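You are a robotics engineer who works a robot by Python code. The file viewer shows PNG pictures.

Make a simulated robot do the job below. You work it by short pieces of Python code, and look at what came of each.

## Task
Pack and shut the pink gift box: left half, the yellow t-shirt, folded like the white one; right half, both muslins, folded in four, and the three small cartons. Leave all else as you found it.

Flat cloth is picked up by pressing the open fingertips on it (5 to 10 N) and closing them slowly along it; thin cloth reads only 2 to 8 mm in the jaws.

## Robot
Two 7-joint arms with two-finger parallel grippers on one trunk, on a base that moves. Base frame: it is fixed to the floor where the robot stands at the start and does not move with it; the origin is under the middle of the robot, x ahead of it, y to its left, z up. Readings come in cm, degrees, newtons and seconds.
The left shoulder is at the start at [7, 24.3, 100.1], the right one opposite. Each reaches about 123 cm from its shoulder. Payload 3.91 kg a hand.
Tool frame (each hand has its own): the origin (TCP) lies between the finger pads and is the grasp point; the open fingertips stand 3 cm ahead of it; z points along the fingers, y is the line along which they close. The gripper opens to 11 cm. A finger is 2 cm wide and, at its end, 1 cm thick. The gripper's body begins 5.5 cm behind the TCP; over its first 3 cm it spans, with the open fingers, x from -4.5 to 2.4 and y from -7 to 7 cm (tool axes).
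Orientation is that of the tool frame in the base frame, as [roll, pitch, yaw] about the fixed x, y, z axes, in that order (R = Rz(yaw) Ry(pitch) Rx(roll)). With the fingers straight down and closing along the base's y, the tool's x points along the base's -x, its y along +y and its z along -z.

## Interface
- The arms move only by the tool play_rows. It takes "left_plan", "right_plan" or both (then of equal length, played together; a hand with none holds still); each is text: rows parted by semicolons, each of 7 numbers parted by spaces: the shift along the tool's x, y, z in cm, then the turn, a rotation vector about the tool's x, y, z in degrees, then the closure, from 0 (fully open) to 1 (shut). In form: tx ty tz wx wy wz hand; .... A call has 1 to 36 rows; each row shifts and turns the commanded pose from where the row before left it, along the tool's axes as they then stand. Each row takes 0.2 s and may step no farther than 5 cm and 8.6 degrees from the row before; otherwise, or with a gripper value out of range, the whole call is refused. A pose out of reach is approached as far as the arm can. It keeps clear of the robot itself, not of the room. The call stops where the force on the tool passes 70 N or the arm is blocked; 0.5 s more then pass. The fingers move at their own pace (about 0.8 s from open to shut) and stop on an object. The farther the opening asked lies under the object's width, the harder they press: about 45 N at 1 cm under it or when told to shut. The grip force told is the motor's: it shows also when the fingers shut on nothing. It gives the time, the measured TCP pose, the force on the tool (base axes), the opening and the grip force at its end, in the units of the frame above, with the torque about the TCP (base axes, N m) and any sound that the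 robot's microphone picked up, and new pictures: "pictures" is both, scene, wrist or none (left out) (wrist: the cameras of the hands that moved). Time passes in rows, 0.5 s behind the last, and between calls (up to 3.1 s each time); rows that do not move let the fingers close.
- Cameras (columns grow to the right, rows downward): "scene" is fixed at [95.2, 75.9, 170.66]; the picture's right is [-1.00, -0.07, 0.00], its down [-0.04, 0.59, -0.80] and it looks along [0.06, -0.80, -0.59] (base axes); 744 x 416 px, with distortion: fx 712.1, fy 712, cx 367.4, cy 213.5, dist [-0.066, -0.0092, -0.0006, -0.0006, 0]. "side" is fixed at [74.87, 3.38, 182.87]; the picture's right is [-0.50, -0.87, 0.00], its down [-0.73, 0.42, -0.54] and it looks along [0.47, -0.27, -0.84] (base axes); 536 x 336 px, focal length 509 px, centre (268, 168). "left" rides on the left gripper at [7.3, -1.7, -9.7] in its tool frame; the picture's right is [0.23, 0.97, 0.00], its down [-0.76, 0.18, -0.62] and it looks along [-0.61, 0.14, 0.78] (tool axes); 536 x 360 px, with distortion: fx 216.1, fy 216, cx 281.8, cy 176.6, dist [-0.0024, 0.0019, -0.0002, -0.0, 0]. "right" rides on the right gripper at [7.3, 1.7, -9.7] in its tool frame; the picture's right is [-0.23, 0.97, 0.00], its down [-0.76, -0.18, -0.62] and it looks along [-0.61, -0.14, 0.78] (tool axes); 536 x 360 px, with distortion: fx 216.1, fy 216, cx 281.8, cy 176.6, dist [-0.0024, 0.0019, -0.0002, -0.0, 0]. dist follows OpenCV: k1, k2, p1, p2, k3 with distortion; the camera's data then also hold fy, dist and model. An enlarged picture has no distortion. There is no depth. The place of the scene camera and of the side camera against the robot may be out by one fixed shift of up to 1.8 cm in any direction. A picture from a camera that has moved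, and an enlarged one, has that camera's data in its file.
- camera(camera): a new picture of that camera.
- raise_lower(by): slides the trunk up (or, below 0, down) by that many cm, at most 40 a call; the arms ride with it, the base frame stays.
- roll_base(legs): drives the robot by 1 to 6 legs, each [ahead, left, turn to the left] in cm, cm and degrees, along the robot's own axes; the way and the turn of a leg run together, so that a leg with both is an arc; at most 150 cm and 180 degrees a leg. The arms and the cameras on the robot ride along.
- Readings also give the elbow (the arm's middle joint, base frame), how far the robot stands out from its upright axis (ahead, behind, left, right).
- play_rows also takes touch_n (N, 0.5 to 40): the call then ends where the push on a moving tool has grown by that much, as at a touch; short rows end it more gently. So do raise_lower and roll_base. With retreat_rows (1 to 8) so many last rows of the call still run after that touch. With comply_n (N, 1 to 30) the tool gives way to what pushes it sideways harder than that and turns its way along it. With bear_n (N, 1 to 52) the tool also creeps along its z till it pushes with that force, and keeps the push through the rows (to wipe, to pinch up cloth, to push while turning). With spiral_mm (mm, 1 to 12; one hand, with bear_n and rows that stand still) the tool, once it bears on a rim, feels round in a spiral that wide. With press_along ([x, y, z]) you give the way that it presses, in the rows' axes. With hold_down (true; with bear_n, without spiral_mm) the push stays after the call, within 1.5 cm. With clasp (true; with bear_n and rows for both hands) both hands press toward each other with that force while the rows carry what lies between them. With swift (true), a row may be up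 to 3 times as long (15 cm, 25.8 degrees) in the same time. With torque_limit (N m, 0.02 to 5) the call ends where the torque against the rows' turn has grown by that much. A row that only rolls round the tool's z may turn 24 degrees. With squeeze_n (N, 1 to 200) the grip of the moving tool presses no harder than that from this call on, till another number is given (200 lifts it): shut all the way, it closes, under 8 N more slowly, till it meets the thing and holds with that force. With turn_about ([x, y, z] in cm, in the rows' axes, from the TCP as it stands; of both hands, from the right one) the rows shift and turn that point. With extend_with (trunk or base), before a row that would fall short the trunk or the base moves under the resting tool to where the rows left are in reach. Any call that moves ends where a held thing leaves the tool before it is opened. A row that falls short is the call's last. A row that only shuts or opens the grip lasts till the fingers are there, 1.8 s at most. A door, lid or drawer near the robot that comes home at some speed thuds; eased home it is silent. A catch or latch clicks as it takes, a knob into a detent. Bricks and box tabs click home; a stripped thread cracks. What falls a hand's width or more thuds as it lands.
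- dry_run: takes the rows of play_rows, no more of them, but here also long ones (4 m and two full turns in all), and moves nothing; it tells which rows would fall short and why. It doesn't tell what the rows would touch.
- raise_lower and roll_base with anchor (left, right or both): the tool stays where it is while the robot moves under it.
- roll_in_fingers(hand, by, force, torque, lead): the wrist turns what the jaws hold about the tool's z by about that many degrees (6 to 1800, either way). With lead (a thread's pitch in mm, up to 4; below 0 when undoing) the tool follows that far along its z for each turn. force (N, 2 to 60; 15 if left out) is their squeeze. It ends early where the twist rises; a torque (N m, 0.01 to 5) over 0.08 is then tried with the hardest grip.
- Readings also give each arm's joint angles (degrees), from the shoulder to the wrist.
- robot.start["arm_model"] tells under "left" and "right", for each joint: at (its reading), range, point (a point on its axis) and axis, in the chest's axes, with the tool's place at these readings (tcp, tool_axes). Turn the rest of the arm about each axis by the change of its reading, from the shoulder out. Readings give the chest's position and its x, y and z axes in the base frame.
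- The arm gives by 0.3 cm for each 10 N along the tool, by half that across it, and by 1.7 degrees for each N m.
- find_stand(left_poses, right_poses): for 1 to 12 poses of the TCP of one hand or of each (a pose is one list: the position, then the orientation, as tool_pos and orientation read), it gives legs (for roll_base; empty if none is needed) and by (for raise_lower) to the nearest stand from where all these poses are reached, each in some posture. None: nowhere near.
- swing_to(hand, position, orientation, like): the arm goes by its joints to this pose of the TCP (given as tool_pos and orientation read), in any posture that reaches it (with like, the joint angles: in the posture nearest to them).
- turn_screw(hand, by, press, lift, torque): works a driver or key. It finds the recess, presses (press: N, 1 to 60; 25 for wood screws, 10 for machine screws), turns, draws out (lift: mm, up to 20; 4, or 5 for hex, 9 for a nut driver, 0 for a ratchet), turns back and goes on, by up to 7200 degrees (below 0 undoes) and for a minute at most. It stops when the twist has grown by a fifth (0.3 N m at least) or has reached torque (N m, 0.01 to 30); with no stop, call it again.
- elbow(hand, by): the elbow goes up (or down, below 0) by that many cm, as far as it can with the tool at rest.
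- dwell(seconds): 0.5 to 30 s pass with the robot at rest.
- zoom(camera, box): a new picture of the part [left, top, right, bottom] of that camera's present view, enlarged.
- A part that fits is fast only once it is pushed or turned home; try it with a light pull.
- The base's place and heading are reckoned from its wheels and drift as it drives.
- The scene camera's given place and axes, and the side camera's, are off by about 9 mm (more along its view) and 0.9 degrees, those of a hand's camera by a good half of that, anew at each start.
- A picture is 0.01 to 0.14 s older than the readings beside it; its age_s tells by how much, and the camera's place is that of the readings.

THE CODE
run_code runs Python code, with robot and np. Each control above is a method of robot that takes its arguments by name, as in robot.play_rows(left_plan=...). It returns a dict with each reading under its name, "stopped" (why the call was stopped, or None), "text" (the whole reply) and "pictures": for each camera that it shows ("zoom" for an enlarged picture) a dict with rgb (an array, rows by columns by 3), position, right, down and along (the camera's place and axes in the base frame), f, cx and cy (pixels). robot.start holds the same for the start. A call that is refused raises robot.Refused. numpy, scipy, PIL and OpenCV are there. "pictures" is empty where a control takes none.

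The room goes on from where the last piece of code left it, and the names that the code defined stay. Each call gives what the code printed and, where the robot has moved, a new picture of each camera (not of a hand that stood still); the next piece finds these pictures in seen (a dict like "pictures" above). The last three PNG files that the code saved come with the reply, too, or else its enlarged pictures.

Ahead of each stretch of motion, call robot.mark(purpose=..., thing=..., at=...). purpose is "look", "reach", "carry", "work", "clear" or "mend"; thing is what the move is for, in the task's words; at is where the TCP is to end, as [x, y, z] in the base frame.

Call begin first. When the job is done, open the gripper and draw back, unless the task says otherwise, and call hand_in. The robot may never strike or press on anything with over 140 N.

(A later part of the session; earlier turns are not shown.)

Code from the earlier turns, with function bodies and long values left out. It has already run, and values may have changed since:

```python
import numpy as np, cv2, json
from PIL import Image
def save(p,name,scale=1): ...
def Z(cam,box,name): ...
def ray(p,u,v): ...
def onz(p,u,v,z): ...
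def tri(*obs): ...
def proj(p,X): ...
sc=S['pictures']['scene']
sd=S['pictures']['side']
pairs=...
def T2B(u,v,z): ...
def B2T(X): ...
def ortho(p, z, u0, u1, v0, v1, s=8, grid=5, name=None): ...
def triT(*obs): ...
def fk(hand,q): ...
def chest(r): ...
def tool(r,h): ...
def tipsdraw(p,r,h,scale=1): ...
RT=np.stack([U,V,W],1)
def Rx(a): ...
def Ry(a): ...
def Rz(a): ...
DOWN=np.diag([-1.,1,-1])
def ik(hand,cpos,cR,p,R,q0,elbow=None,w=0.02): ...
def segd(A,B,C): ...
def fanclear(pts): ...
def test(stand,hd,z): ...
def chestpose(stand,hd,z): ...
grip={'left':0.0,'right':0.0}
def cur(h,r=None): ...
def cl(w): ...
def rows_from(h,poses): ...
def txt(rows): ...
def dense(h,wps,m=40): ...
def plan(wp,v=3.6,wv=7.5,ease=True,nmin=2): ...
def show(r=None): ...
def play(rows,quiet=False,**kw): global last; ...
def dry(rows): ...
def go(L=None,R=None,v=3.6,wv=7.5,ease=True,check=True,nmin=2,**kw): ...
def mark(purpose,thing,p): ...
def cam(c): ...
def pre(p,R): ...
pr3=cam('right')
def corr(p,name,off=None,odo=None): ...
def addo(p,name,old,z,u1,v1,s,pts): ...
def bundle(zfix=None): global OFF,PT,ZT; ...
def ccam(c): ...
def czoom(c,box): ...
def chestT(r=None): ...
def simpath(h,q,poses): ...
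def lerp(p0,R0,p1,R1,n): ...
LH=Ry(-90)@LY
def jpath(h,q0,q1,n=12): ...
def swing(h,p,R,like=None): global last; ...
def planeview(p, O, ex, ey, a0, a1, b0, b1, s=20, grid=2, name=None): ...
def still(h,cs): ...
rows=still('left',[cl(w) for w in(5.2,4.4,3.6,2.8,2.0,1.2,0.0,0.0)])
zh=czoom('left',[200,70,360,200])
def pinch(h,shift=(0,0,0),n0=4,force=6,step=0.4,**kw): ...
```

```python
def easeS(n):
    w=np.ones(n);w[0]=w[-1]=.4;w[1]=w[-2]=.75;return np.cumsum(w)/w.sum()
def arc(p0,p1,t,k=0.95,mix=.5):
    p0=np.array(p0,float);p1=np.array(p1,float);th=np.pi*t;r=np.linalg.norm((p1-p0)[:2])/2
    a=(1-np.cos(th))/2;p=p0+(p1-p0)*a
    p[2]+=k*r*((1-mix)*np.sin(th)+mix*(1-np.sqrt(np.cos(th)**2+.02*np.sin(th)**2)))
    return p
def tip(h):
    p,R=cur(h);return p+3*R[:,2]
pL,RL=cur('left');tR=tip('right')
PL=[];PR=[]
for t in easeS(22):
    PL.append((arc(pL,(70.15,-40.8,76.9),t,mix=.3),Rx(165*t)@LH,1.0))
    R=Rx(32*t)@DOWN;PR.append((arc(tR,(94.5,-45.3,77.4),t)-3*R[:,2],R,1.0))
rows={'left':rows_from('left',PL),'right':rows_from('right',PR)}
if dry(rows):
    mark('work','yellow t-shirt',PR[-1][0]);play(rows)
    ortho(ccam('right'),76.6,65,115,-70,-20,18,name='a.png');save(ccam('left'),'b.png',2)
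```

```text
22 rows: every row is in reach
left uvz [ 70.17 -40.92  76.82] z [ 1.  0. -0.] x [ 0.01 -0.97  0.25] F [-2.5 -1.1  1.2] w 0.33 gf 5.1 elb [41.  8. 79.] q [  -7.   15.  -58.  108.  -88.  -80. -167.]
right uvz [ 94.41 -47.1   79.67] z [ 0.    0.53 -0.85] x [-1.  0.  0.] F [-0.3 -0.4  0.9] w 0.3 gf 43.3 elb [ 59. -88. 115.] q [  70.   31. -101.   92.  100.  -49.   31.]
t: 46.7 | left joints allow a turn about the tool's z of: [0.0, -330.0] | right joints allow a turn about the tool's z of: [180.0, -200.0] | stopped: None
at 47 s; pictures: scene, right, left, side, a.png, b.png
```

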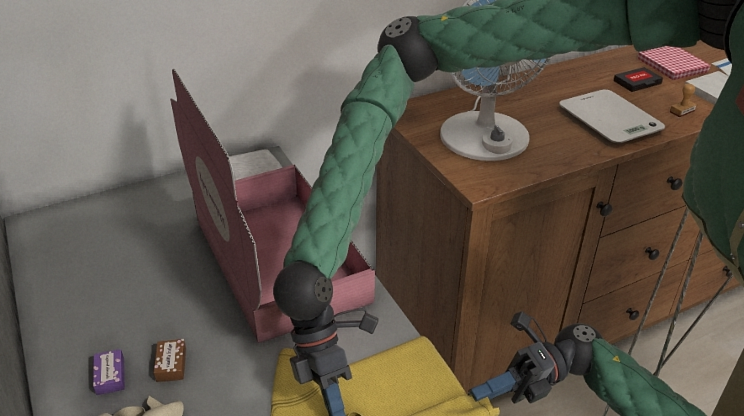

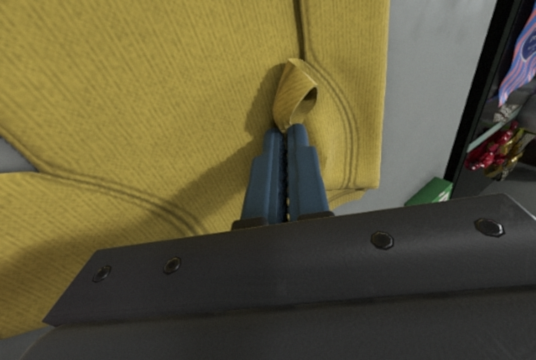

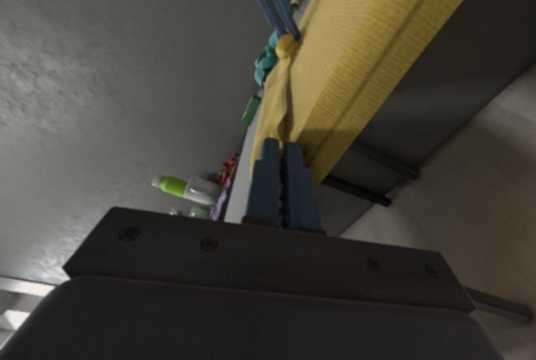

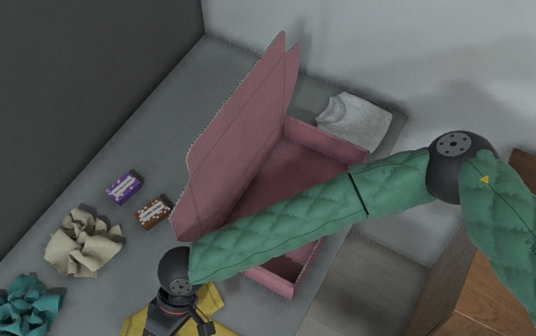

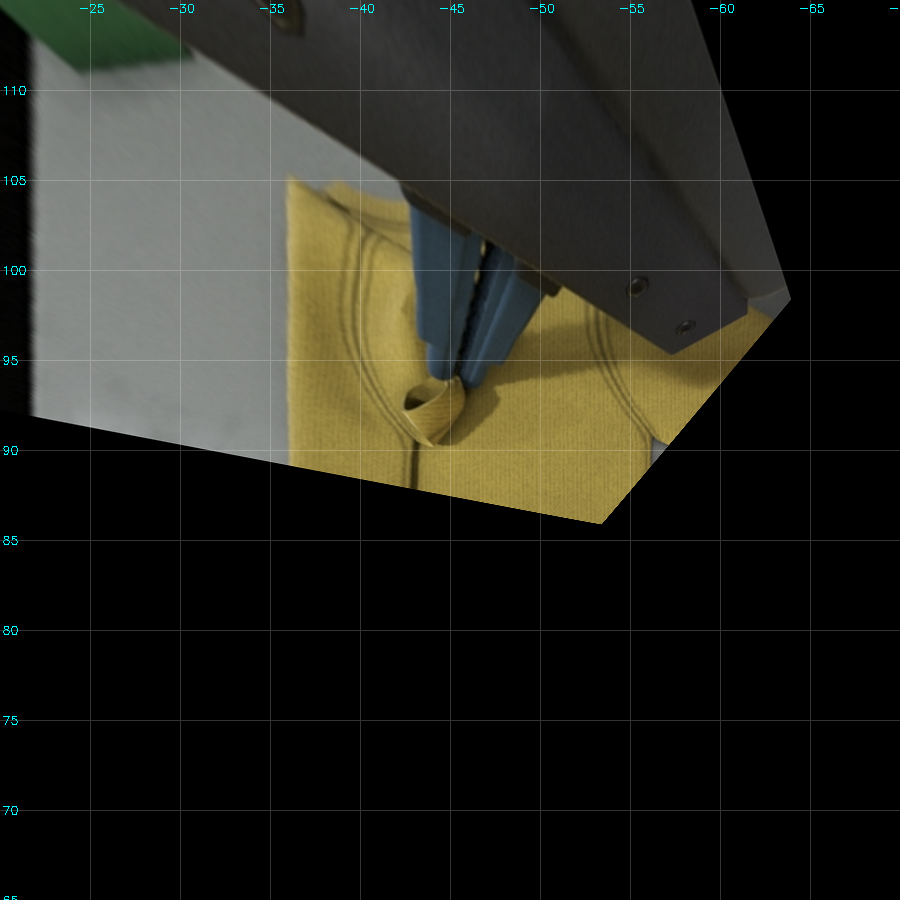

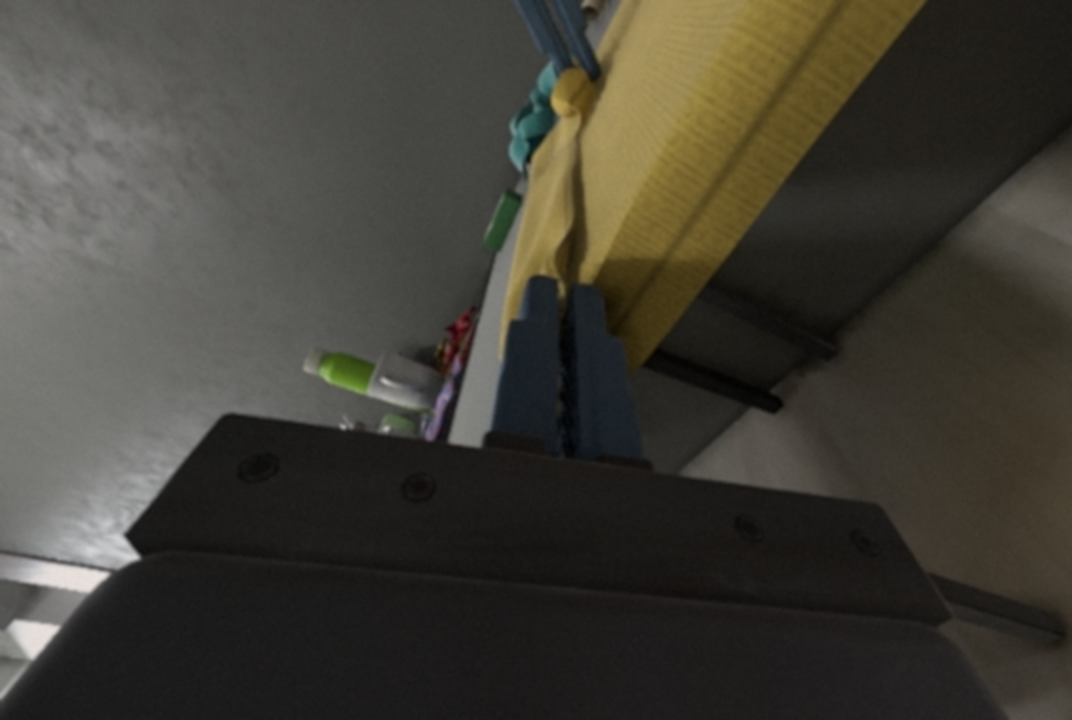

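```python
csc=corr(sc,'scene');csd=corr(sd,'side');cpr3=corr(pr3,'right')
for k,(a,b) in pairs.items():
    print(k,triT((csc,a[0]/2-.25,a[1]/2-.25),(csd,b[0]/2.5-.3,b[1]/2.5-.3)))
A=planeview(cpr3,(99.7,0,0),(0,-1,0),(0,0,1),56,116,74,118,s=14,grid=2)
B=planeview(csd,(99.7,0,0),(0,-1,0),(0,0,1),56,116,74,118,s=14,grid=2)
Image.fromarray(np.hstack([A,B])).save('a.png')
```

```text
FLtop (array([ 77. , -68.7,  83.1]), [0.18, 0.18])
FLbot (array([ 77.1, -68.1,  75.6]), [0.05, 0.05])
BLbot (array([ 99.8, -67.8,  76.3]), [0.1, 0.1])
BLtop (array([ 99.3, -68.1,  83.5]), [0.2, 0.2])
FRtop (array([  77.1, -105.3,   83.5]), [0.1, 0.1])
sleeve1 (array([102.2, -65.2,  75.8]), [0.37, 0.37])
sleeve2 (array([ 94.9, -60.5,  76.2]), [0.12, 0.12])
armpit (array([ 96.3, -57.2,  75.3]), [0.1, 0.1])
tableFR (array([  73.3, -126. ,   76.2]), [0.24, 0.24])
tableBR (array([ 137. , -126.4,   75.5]), [0.1, 0.1])
lidtipR (array([  99.4, -103.3,  112.5]), [0.04, 0.04])
wingR (array([  99.4, -111.5,  102.5]), [0.01, 0.01])
at 47 s; pictures: a.png
```

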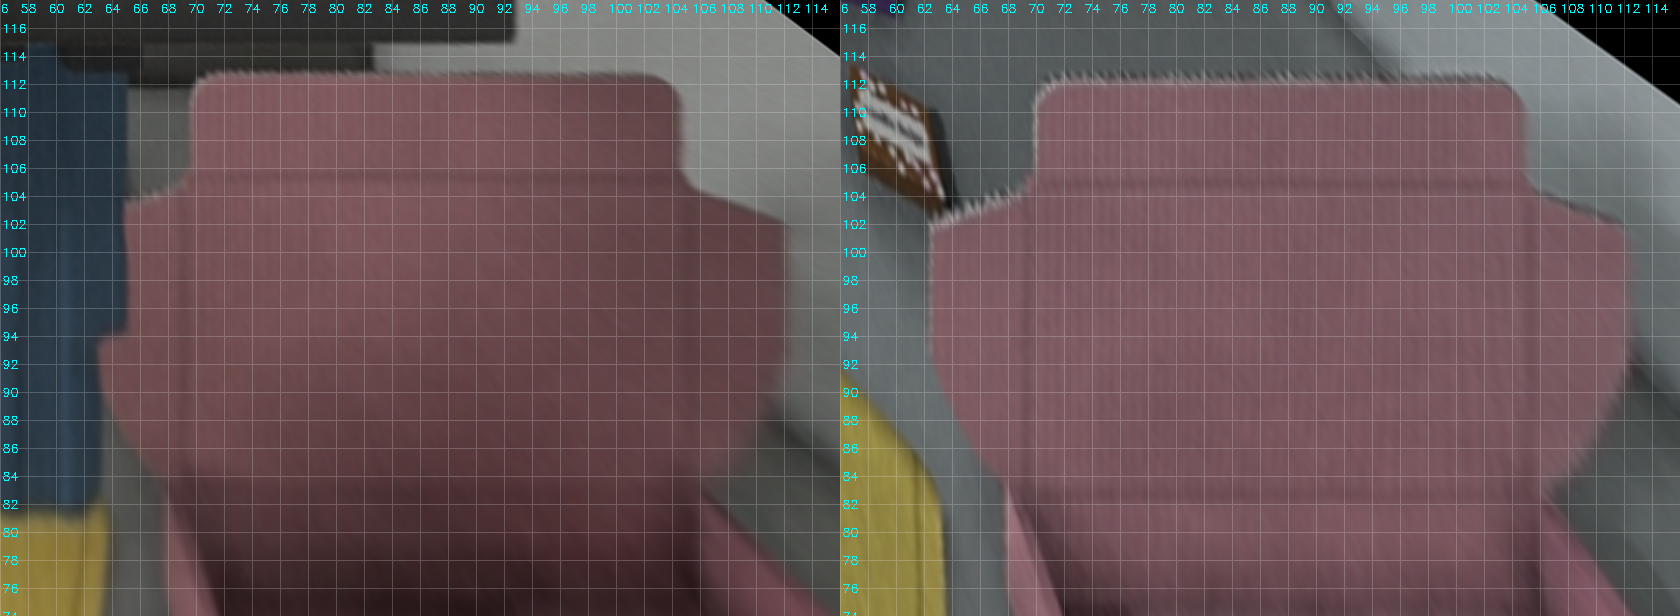

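```python
pL,RL=cur('left');pR,RR=cur('right')
mark('clear','yellow t-shirt',pR+[0,-3.5,2])
PL=[(pL+[0,0,.25],RL,cl(1.6)),(pL+[-.1,0,.55],RL,cl(1.6)),(pL+[-.6,0,.6],RL,cl(1.6)),(pL+[-1.6,0,.6],RL,cl(1.6)),(pL+[-3,0,.6],RL,cl(1.6)),(pL+[-4.5,0,.5],RL,cl(1.6))]
PR=[(pR+[0,0,.2],RR,cl(2.0)),(pR+[0,0,.4],RR,cl(2.0)),(pR+[0,-.6,.5],RR,cl(2.0)),(pR+[0,-1.6,.6],RR,cl(2.0)),(pR+[0,-2.8,1.0],RR,cl(2.0)),(pR+[0,-3.8,2.5],RR,cl(2.0))]
play({'left':rows_from('left',PL),'right':rows_from('right',PR)})
RB=Ry(-12)@DOWN
def tcp(tp,R): return np.array(tp,float)-3*R[:,2]
mark('reach','yellow t-shirt',tcp((94.3,-61.3,79.5),RB))
go(L=[((65,-48,76.6),RL,cl(6)),((65.5,-55.4,76.2),RL,cl(6))],R=[(tcp((93,-55,84),Rx(12)@RB),Rx(12)@RB,cl(3.1)),(tcp((94.3,-61.3,80),RB),RB,cl(3.1))],v=3)
ortho(ccam('right'),76.4,65,115,-75,-25,18,name='a.png');ortho(ccam('scene'),76.4,65,115,-75,-25,18,name='b.png');
planeview(czoom('left',[200,70,380,200]),(73.5,0,0),(0,-1,0),(0,0,1),36,62,69,81,s=40,grid=1,name='c.png');
```

```text
left uvz [ 65.73 -40.86  77.27] z [ 1.  0. -0.] x [ 0.   -0.97  0.25] F [ 0.2 -0.2  0.5] w 1.65 gf 0.0 elb [39.  9. 80.] q [  -9.   15.  -60.  110.  -91.  -82. -167.]
right uvz [ 94.45 -50.89  82.14] z [ 0.    0.53 -0.85] x [-1.  0.  0.] F [ 0.   0.  -0.2] w 1.98 gf 0.1 elb [ 57. -90. 116.] q [ 71.  34. -99.  92. 102. -52.  28.]
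t: 48.5 | left joints allow a turn about the tool's z of: [0.0, -340.0] | right joints allow a turn about the tool's z of: [180.0, -200.0] | stopped: None
8 rows: every row is in reach
left uvz [ 65.54 -55.38  76.25] z [1. 0. 0.] x [ 0.   -0.97  0.25] F [ 0.3 -0.5  0.4] w 5.94 gf 0.1 elb [40. -5. 78.] q [  -3.    1.  -62.   95.  -93.  -83. -168.]
right uvz [ 93.65 -61.31  82.93] z [ 0.21  0.   -0.98] x [-0.98 -0.01 -0.21] F [ 0.1  0.1 -0.2] w 3.09 gf 0.2 elb [ 57. -92. 124.] q [  82.   36. -113.  101.   66.  -57.   54.]
t: 50.5 | left joints allow a turn about the tool's z of: [0.0, -340.0] | right joints allow a turn about the tool's z of: [130.0, -230.0] | stopped: None
at 50 s; pictures: scene, right, left, side, a.png, b.png, c.png
```

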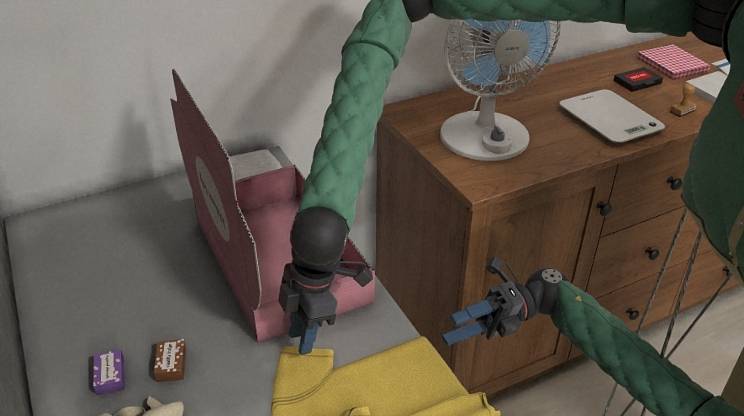

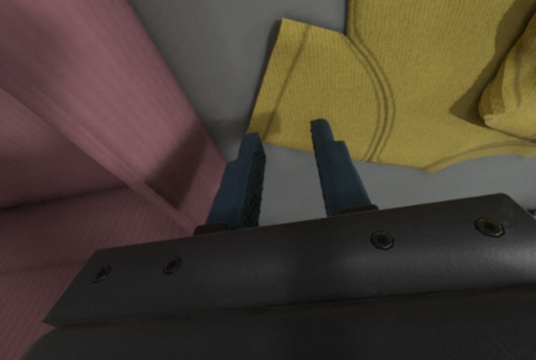

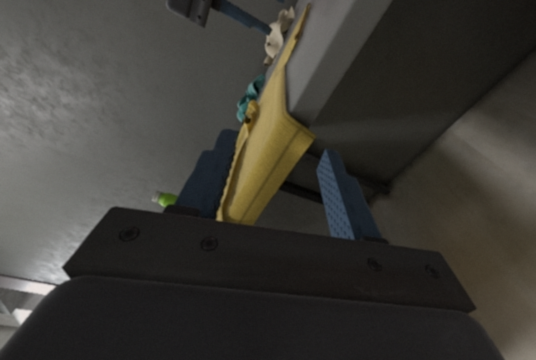

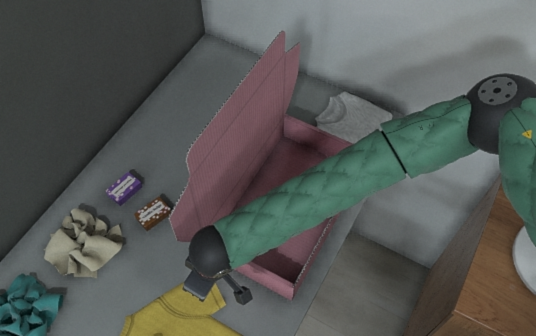

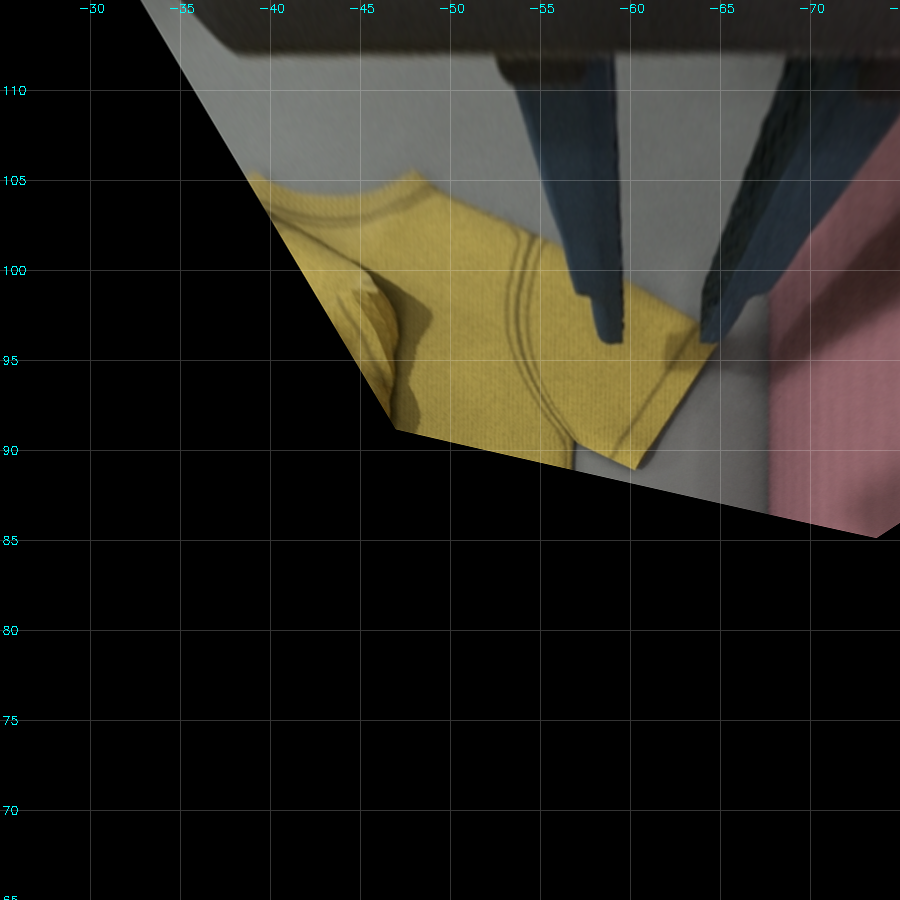

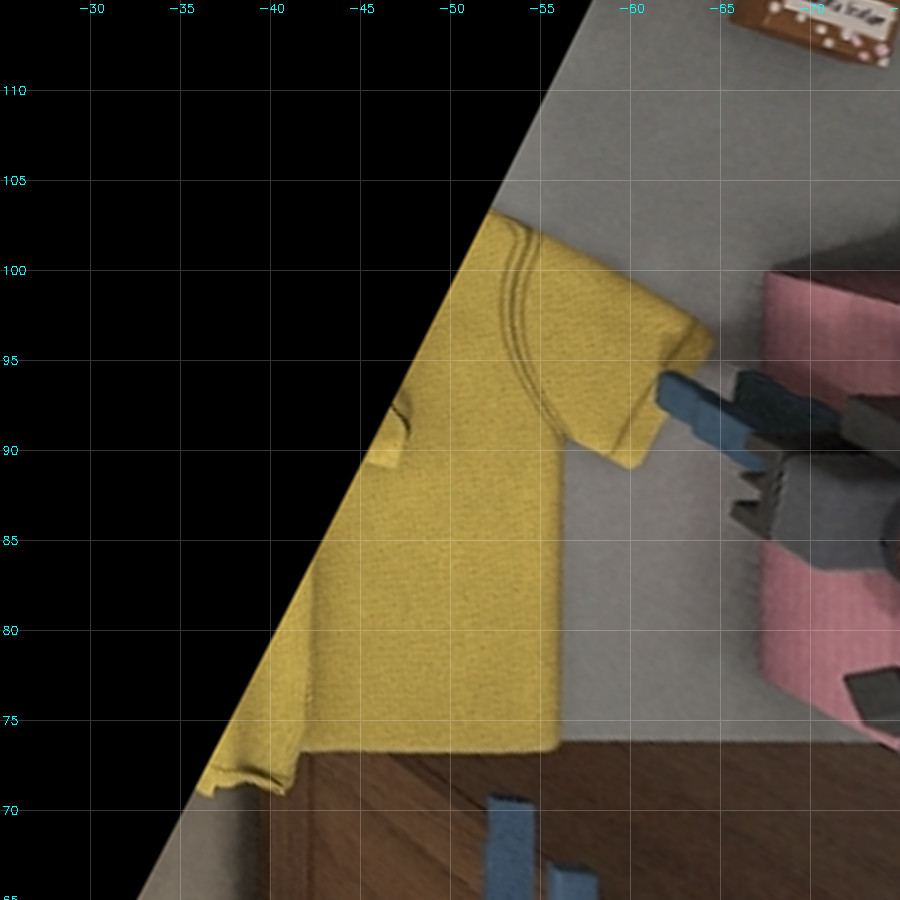

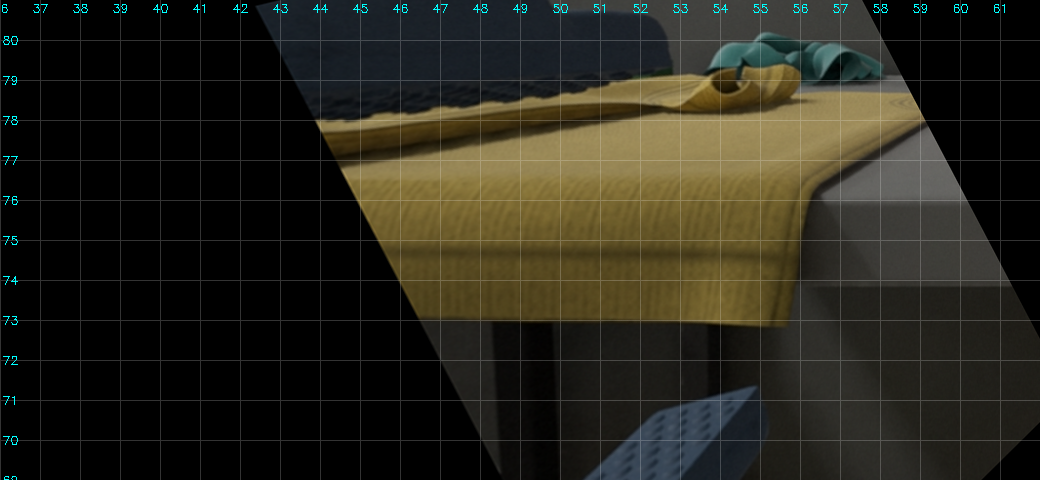

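```python
save(czoom('left',[215,70,325,160]),'a.png',1.6);save(czoom('right',[400,0,536,170]),'b.png',1.6)
```

```text
at 50 s; pictures: a.png, b.png
```

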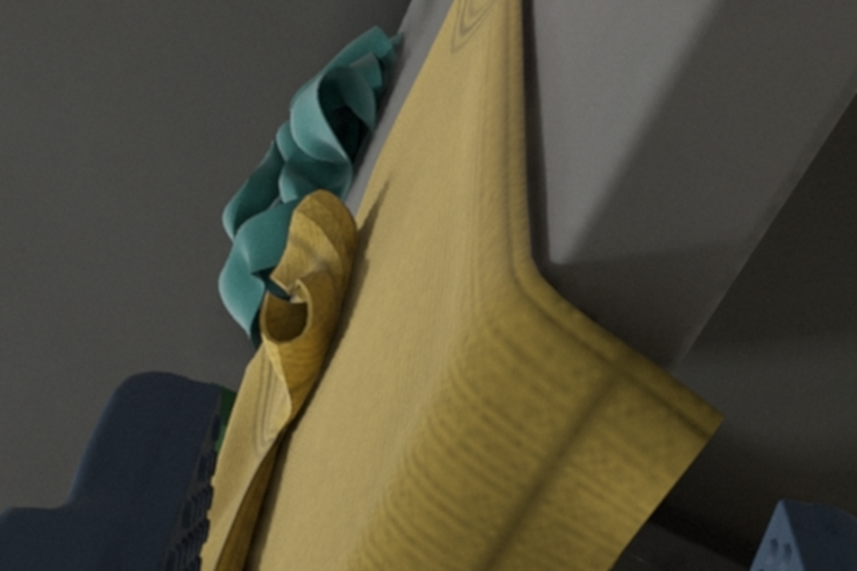

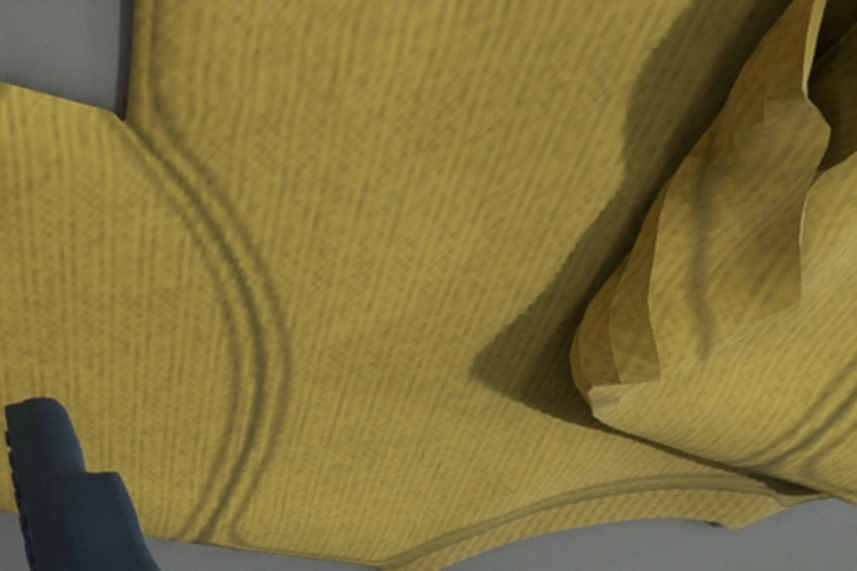

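```python
mark('work','yellow t-shirt',tcp((94.3,-61.3,76.9),RB))
go(R=[(tcp((94.6,-46,80.5),RB),RB),(tcp((94.8,-40.5,79),RB),RB),(tcp((94.8,-40.8,77.5),RB),RB),(tcp((94.8,-45,77.35),RB),RB),(tcp((94.8,-52.5,77.2),RB),RB),(tcp((94.4,-57,78),RB),RB),(tcp((94.2,-61.3,77.0),RB),RB)],v=2.0)
save(czoom('left',[215,70,325,160]),'a.png',1.6);ortho(ccam('scene'),76.4,65,115,-75,-25,18,name='b.png');
```

```text
24 rows: every row is in reach
left uvz [ 65.53 -55.33  76.22] z [1. 0. 0.] x [ 0.   -0.97  0.25] F [-0.3 -0.4  0. ] w 5.94 gf 0.1 elb [40. -5. 78.] q [  -3.    1.  -62.   95.  -92.  -83. -168.]
right uvz [ 93.59 -61.27  79.95] z [ 0.21 -0.   -0.98] x [-0.98  0.   -0.21] F [0.2 0.1 0. ] w 3.09 gf 0.0 elb [ 57. -92. 123.] q [  80.   35. -114.  100.   64.  -55.   55.]
t: 55.9 | right joints allow a turn about the tool's z of: [130.0, -240.0] | stopped: None
at 56 s; pictures: scene, right, side, a.png, b.png
```

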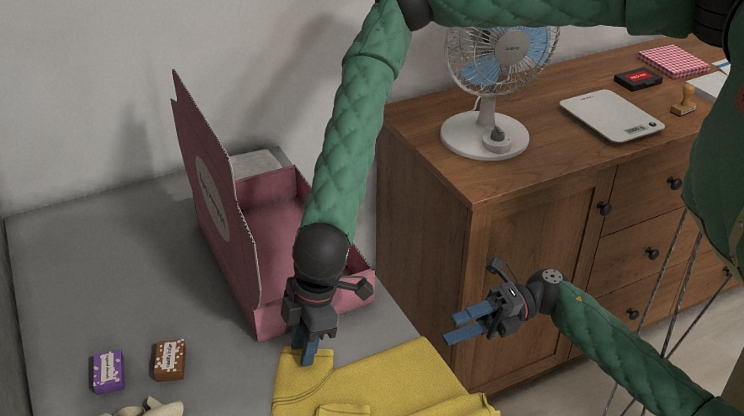

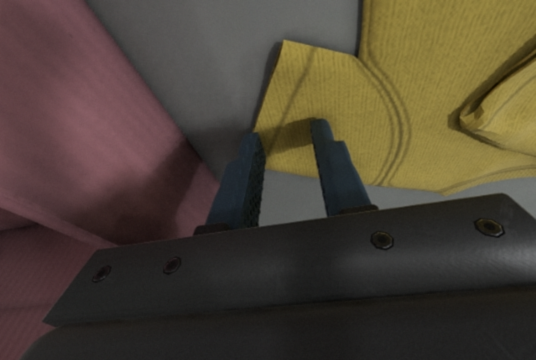

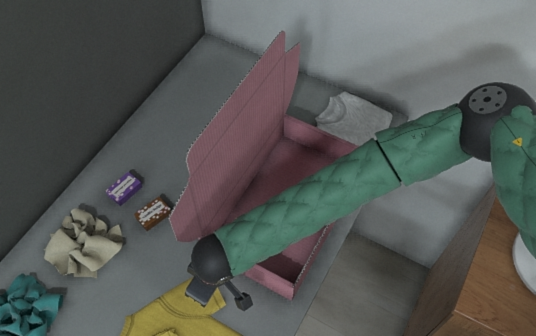

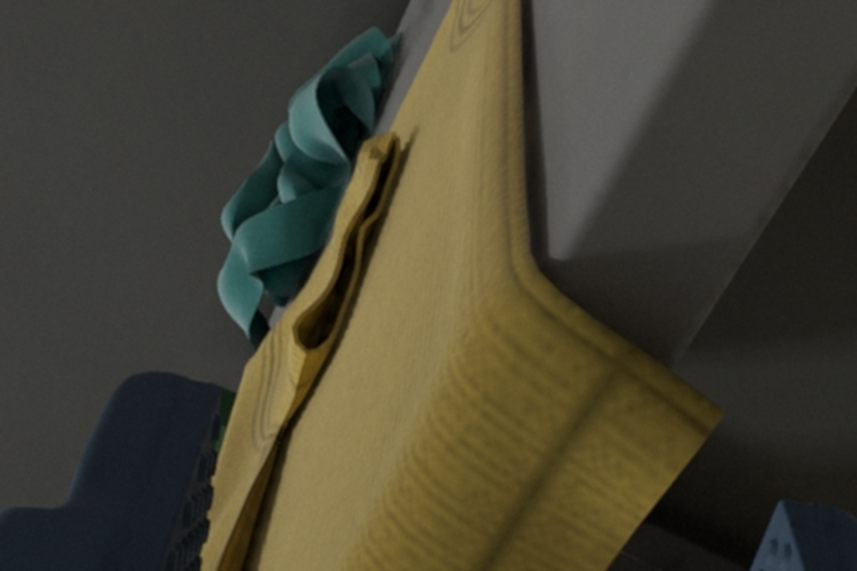

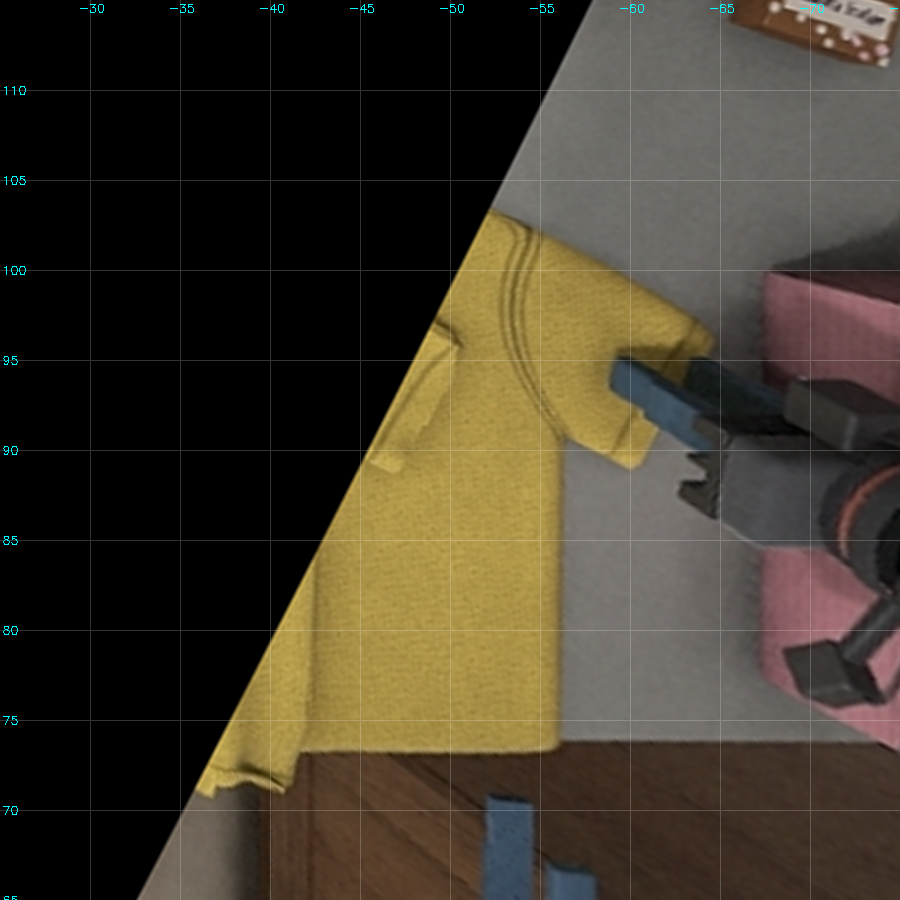

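```python
pL,RL=cur('left')
def scoop(utip,zlow,w,vv=-55.2):
    y=RL[:,1]   # points down
    return (np.array([utip-3,vv,zlow])-y*w/2,RL,cl(w))
PL=[scoop(69.5,72.7,6,-55.8),scoop(71.3,72.4,6),scoop(72.8,72.4,6),scoop(73.3,72.5,6),scoop(73.3,73.1,5),scoop(73.25,73.6,4.3),scoop(72.7,74.0,3.7),scoop(72.2,74.6,3.2),scoop(72.3,75.2,2.6),scoop(72.8,75.7,2.0),scoop(73.1,76.0,1.5),scoop(73.15,76.1,.3)[:2]+(1.0,)]
PL+=[PL[-1]]*2
mark('reach','yellow t-shirt',PL[-1][0])
play({'left':rows_from('left',PL)})
save(czoom('left',[215,70,345,190]),'a.png',1.6)
mark('reach','yellow t-shirt',(93.6,-60,79.4))
pinch('right',(0,1.3,0),n0=4)
```

```text
left uvz [ 70.15 -55.24  76.35] z [1. 0. 0.] x [ 0.   -0.97  0.25] F [-0.5  0.1  3.5] w 0.3 gf 45.1 elb [42. -6. 78.] q [  -1.    1.  -60.   95.  -90.  -80. -168.]
right uvz [ 93.58 -61.25  79.95] z [ 0.21 -0.   -0.98] x [-0.98  0.   -0.21] F [0.2 0.1 0. ] w 3.09 gf 0.1 elb [ 57. -92. 123.] q [  80.   35. -114.  100.   64.  -55.   55.]
t: 58.7 | left joints allow a turn about the tool's z of: [0.0, -340.0] | stopped: None
left uvz [ 70.14 -55.25  76.35] z [1. 0. 0.] x [ 0.   -0.97  0.25] F [-0.7  0.3  3.7] w 0.3 gf 45.0 elb [42. -6. 78.] q [  -1.    1.  -60.   94.  -90.  -80. -168.]
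right uvz [ 93.8  -60.07  79.44] z [ 0.21 -0.   -0.98] x [-0.98  0.01 -0.21] F [-0.1 -1.3  5.7] w 0.27 gf 40.1 elb [ 58. -91. 122.] q [  80.   34. -113.   99.   63.  -56.   56.]
t: 61.5 | right joints allow a turn about the tool's z of: [160.0, -240.0] | stopped: None
at 62 s; pictures: scene, right, left, side, a.png
```

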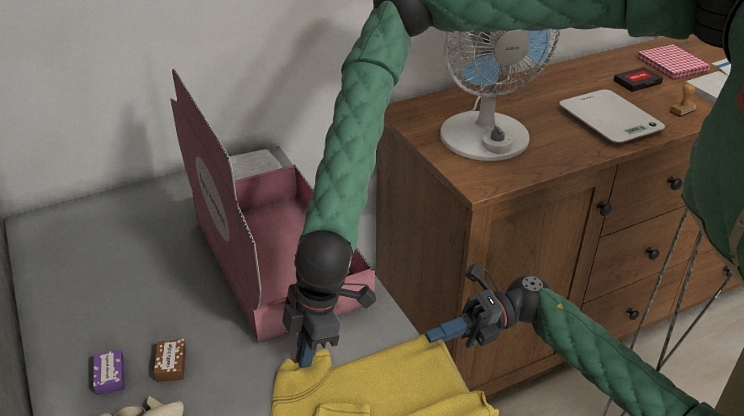

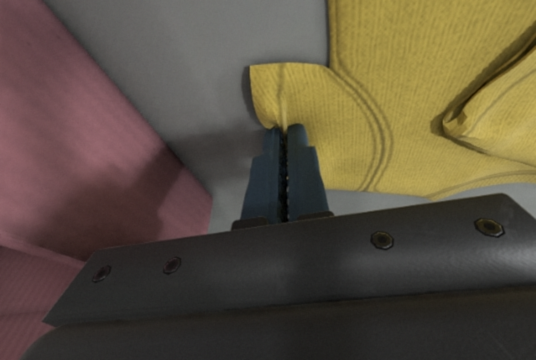

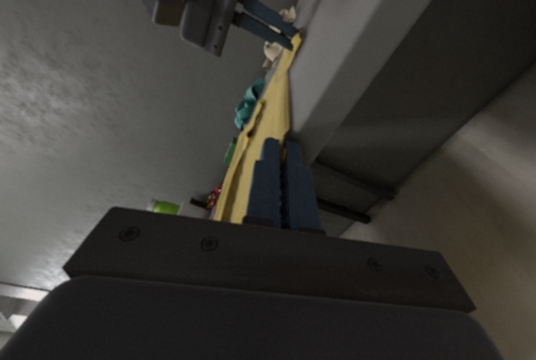

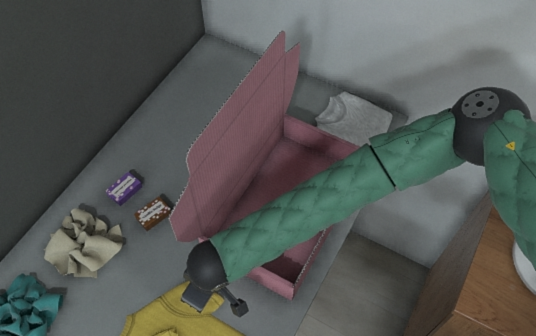

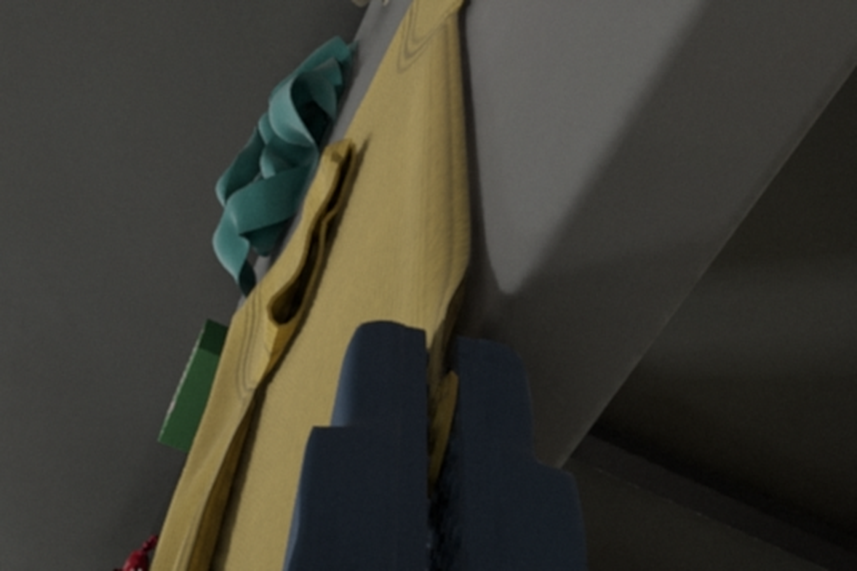

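```python
pL,RL=cur('left');tR=tip('right')
PL=[];PR=[]
for t in easeS(22):
    PL.append((arc(pL,(70.05,-45.4,77.1),t,mix=.3),Rx(165*(1-t)+5*t)@LH,1.0))
    R=Rx(-32*t)@Ry(-12*(1-t))@DOWN;PR.append((arc(tR,(94.3,-41.1,78.0),t)-3*R[:,2],R,1.0))
rows={'left':rows_from('left',PL),'right':rows_from('right',PR)}
if dry(rows):
    mark('work','yellow t-shirt',PR[-1][0]);play(rows)
    ortho(ccam('right'),76.8,65,115,-70,-20,18,name='a.png');ortho(ccam('scene'),76.8,65,115,-70,-20,18,name='b.png')
```

```text
22 rows: every row is in reach
left uvz [ 70.01 -45.4   76.93] z [1. 0. 0.] x [-0.    1.    0.09] F [-0.4 -0.   0.3] w 0.27 gf 44.4 elb [40.  4. 78.] q [ -6.  10. -58. 105. -90. -78.  -8.]
right uvz [ 94.25 -39.33  80.28] z [ 0.   -0.53 -0.85] x [-1. -0.  0.] F [-0.1 -0.4  0.2] w 0.27 gf 39.2 elb [ 75. -68. 122.] q [  81.    4. -119.   89.   70.  -91.   72.]
t: 67.0 | left joints allow a turn about the tool's z of: [160.0, -180.0] | right joints allow a turn about the tool's z of: [120.0, -240.0] | stopped: None
at 67 s; pictures: scene, right, left, side, a.png, b.png
```

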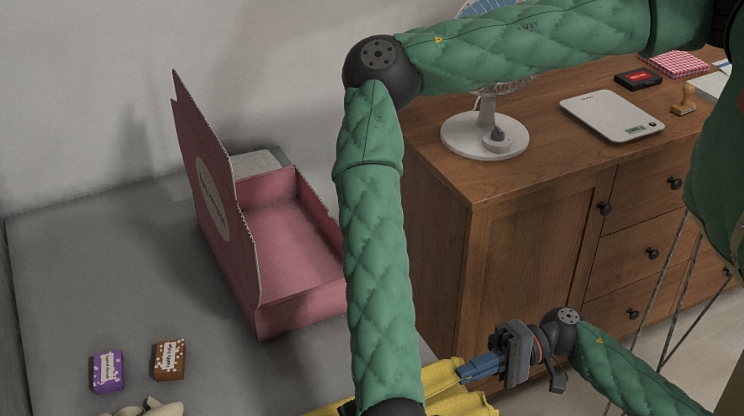

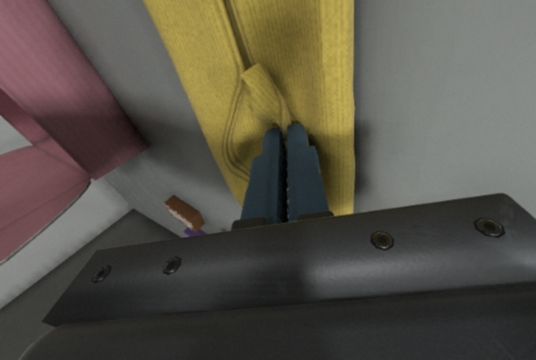

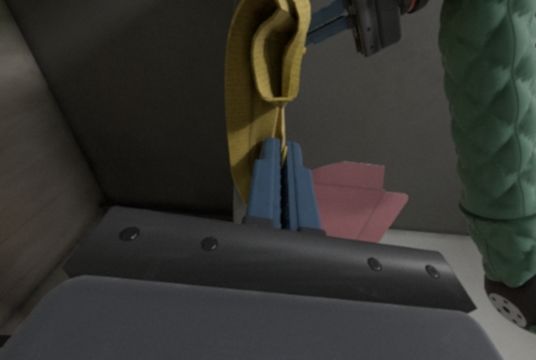

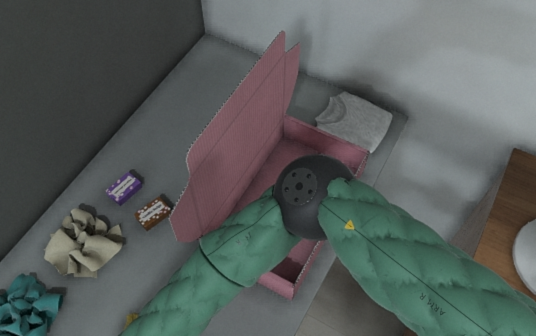

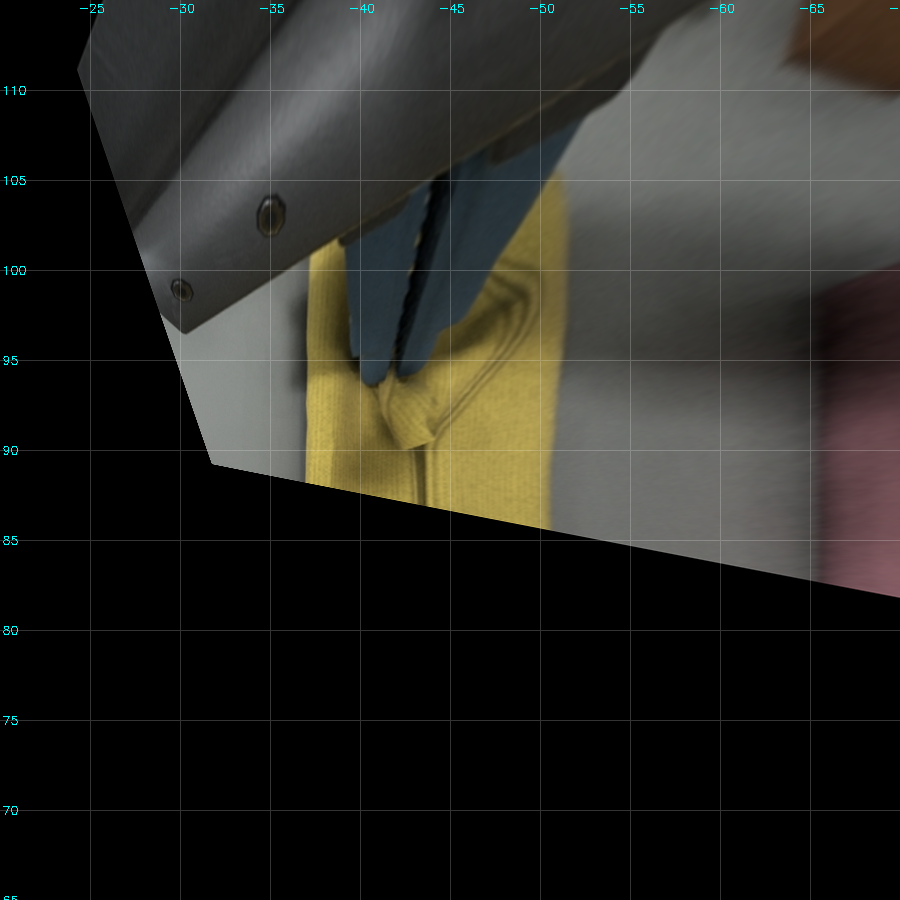

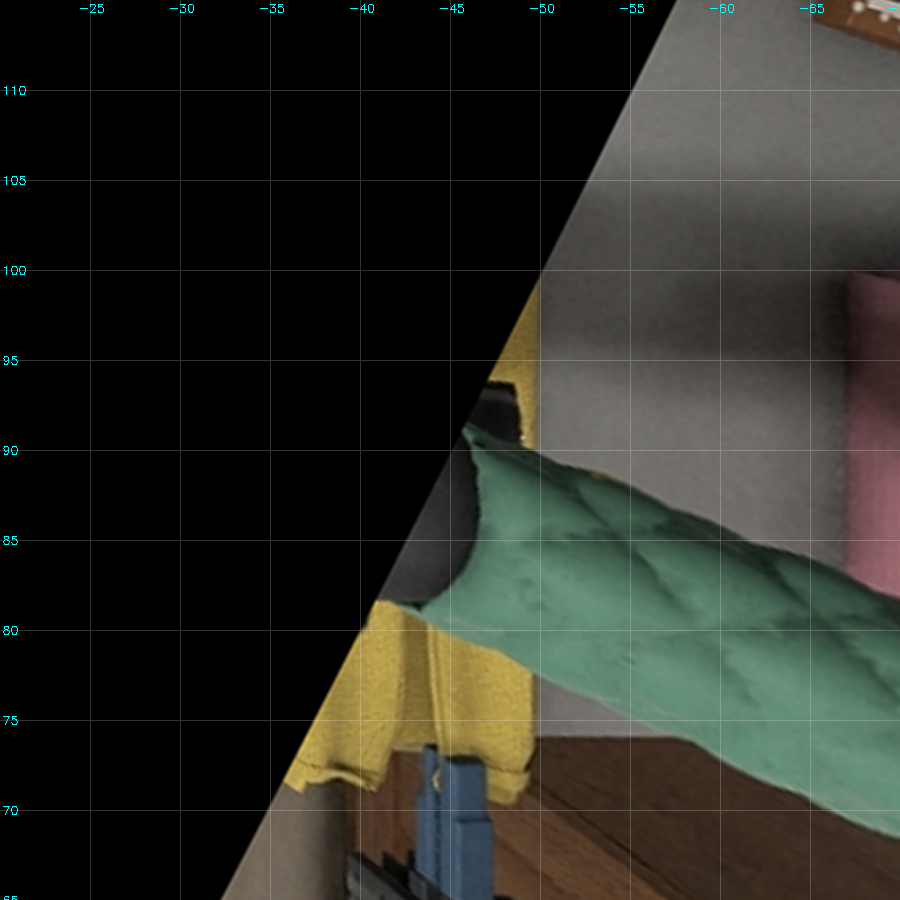

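```python
zl=ccam('left');zs2=czoom('scene',[400,330,530,416])
save(zs2,'a.png',1.3)
planeview(zl,(71,0,0),(0,-1,0),(0,0,1),34,54,71,81,s=45,grid=1,name='b.png')
for nm,pa,pb in [('leftflap corner',(283,100),None)]:
    o,d=ray(zl,*pa);o=B2T(o);d=B2T(d)
    for uu in(70,70.5,71,71.5): print(uu,(o+d*(uu-o[0])/d[0]).round(2))
```

```text
70 [ 70.   -40.72  76.45]
70.5 [ 70.5  -40.89  76.48]
71 [ 71.   -41.05  76.51]
71.5 [ 71.5  -41.22  76.54]
at 67 s; pictures: a.png, b.png
```

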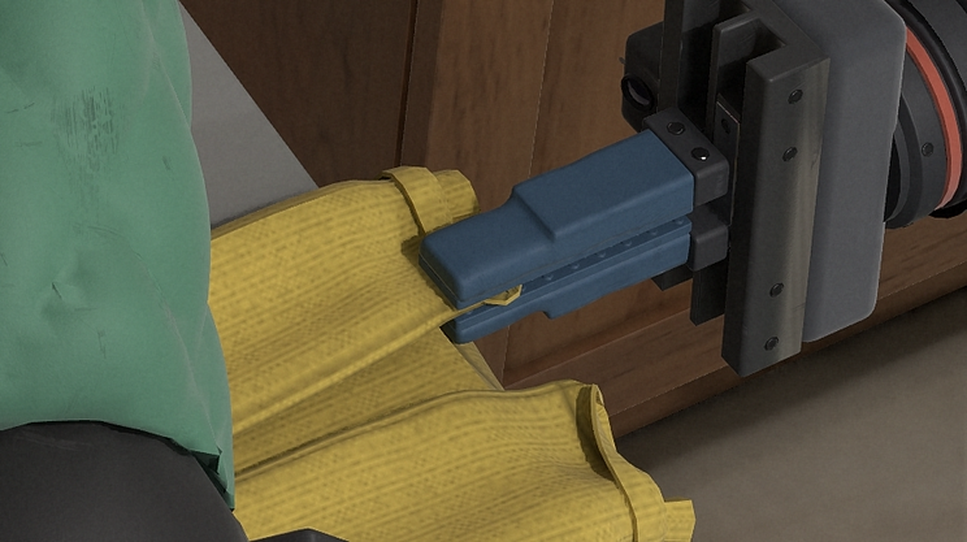

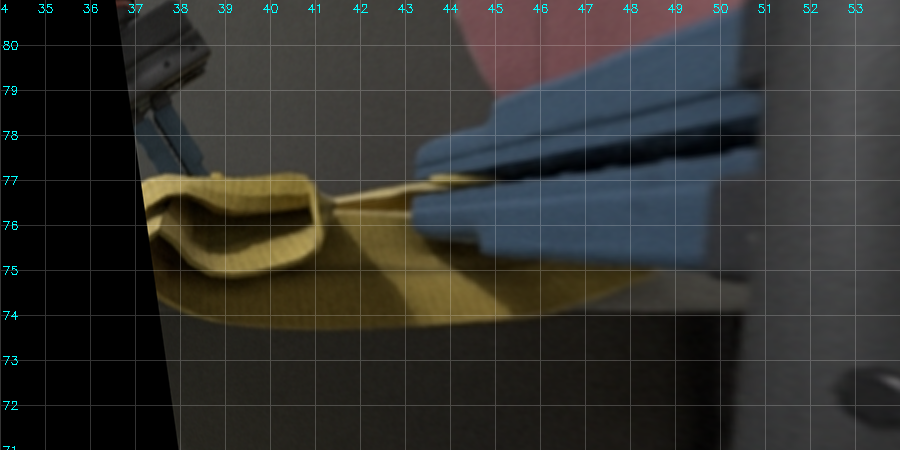

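```python
pL,RL=cur('left');tR=tip('right');pR,RR=cur('right')
mark('clear','yellow t-shirt',tcp((94.3,-35.5,79.5),DOWN))
q=pL+[0,1.8,0]
PL=[(pL+[0,.6,.05],RL,1),(pL+[0,1.4,.1],RL,1),(q+[0,0,.1],RL,1),(q+[0,0,.3],RL,cl(1.6)),(q+[-.1,0,.6],RL,cl(1.6)),(q+[-.6,0,.65],RL,cl(1.6)),(q+[-1.6,0,.65],RL,cl(1.6)),(q+[-3,0,.6],RL,cl(1.6)),(q+[-4.2,.3,.4],RL,cl(1.6)),(q+[-4.7,1,-.2],LH,cl(6)),(q+[-4.7,1.6,-.9],LH,cl(6)),(q+[-4.7,1.7,-1.3],LH,cl(6))]
PR=[]
for (dv,z,a,w) in [(0,78.2,-28,2),(-.2,78.6,-21,3.5),(-.5,78.7,-14,4.5),(-.6,78.3,-7,4.5),(-.4,77.9,0,4.5),(.6,77.8,0,4.5),(2,77.7,0,4.5),(3.6,77.65,0,4.5),(5.2,77.6,0,4.5),(6.8,77.6,0,4.5),(8,78.2,0,4.5),(8.3,80,0,4.5)]:
    R=Rx(a)@DOWN;PR.append((tcp((94.3,tR[1]+dv,z),R),R,cl(w)))
play({'left':rows_from('left',PL),'right':rows_from('right',PR)})
RW=Rz(25)@DOWN
mark('clear','yellow t-shirt',(82,-62,103))
go(R=[((92,-37,90),DOWN,1),((82,-62,103),RW,1)],v=4.2)
pv=czoom('right',[250,0,536,240]);ortho(pv,76.8,65,115,-70,-20,18,name='a.png');ortho(ccam('scene'),76.8,65,115,-70,-20,18,name='b.png')
planeview(ccam('left'),(71,0,0),(0,-1,0),(0,0,1),34,54,71,81,s=45,grid=1,name='c.png');
```

```text
left uvz [ 65.3  -41.88  75.63] z [ 1.  0. -0.] x [-0.  1. -0.] F [-0.2 -0.3  0.5] w 6.03 gf 0.0 elb [38.  8. 79.] q [-10.  13. -60. 107. -92. -81.  -0.]
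right uvz [ 94.29 -32.71  82.99] z [-0.  0. -1.] x [-1. -0.  0.] F [-0.1 -0.   0. ] w 4.5 gf 0.0 elb [ 71. -74. 119.] q [  77.   12. -107.   94.   75.  -72.   66.]
t: 70.1 | left joints allow a turn about the tool's z of: [170.0, -170.0] | right joints allow a turn about the tool's z of: [110.0, -240.0] | stopped: None
12 rows: every row is in reach
left uvz [ 65.28 -41.98  75.65] z [ 1.  0. -0.] x [-0.  1. -0.] F [-0.2 -0.5  0.3] w 6.03 gf 0.1 elb [38.  8. 79.] q [-10.  13. -60. 107. -92. -81.  -0.]
right uvz [ 81.9  -61.83 103.07] z [ 0. -0. -1.] x [-0.91 -0.42  0.  ] F [-0.1  0.1  0. ] w 0.0 gf 35.5 elb [ 49. -98. 133.] q [  93.   48. -105.  120.   85.  -78.   28.]
t: 73.7 | right joints allow a turn about the tool's z of: [140.0, -200.0] | stopped: None
at 74 s; pictures: scene, right, left, side, a.png, b.png, c.png
```

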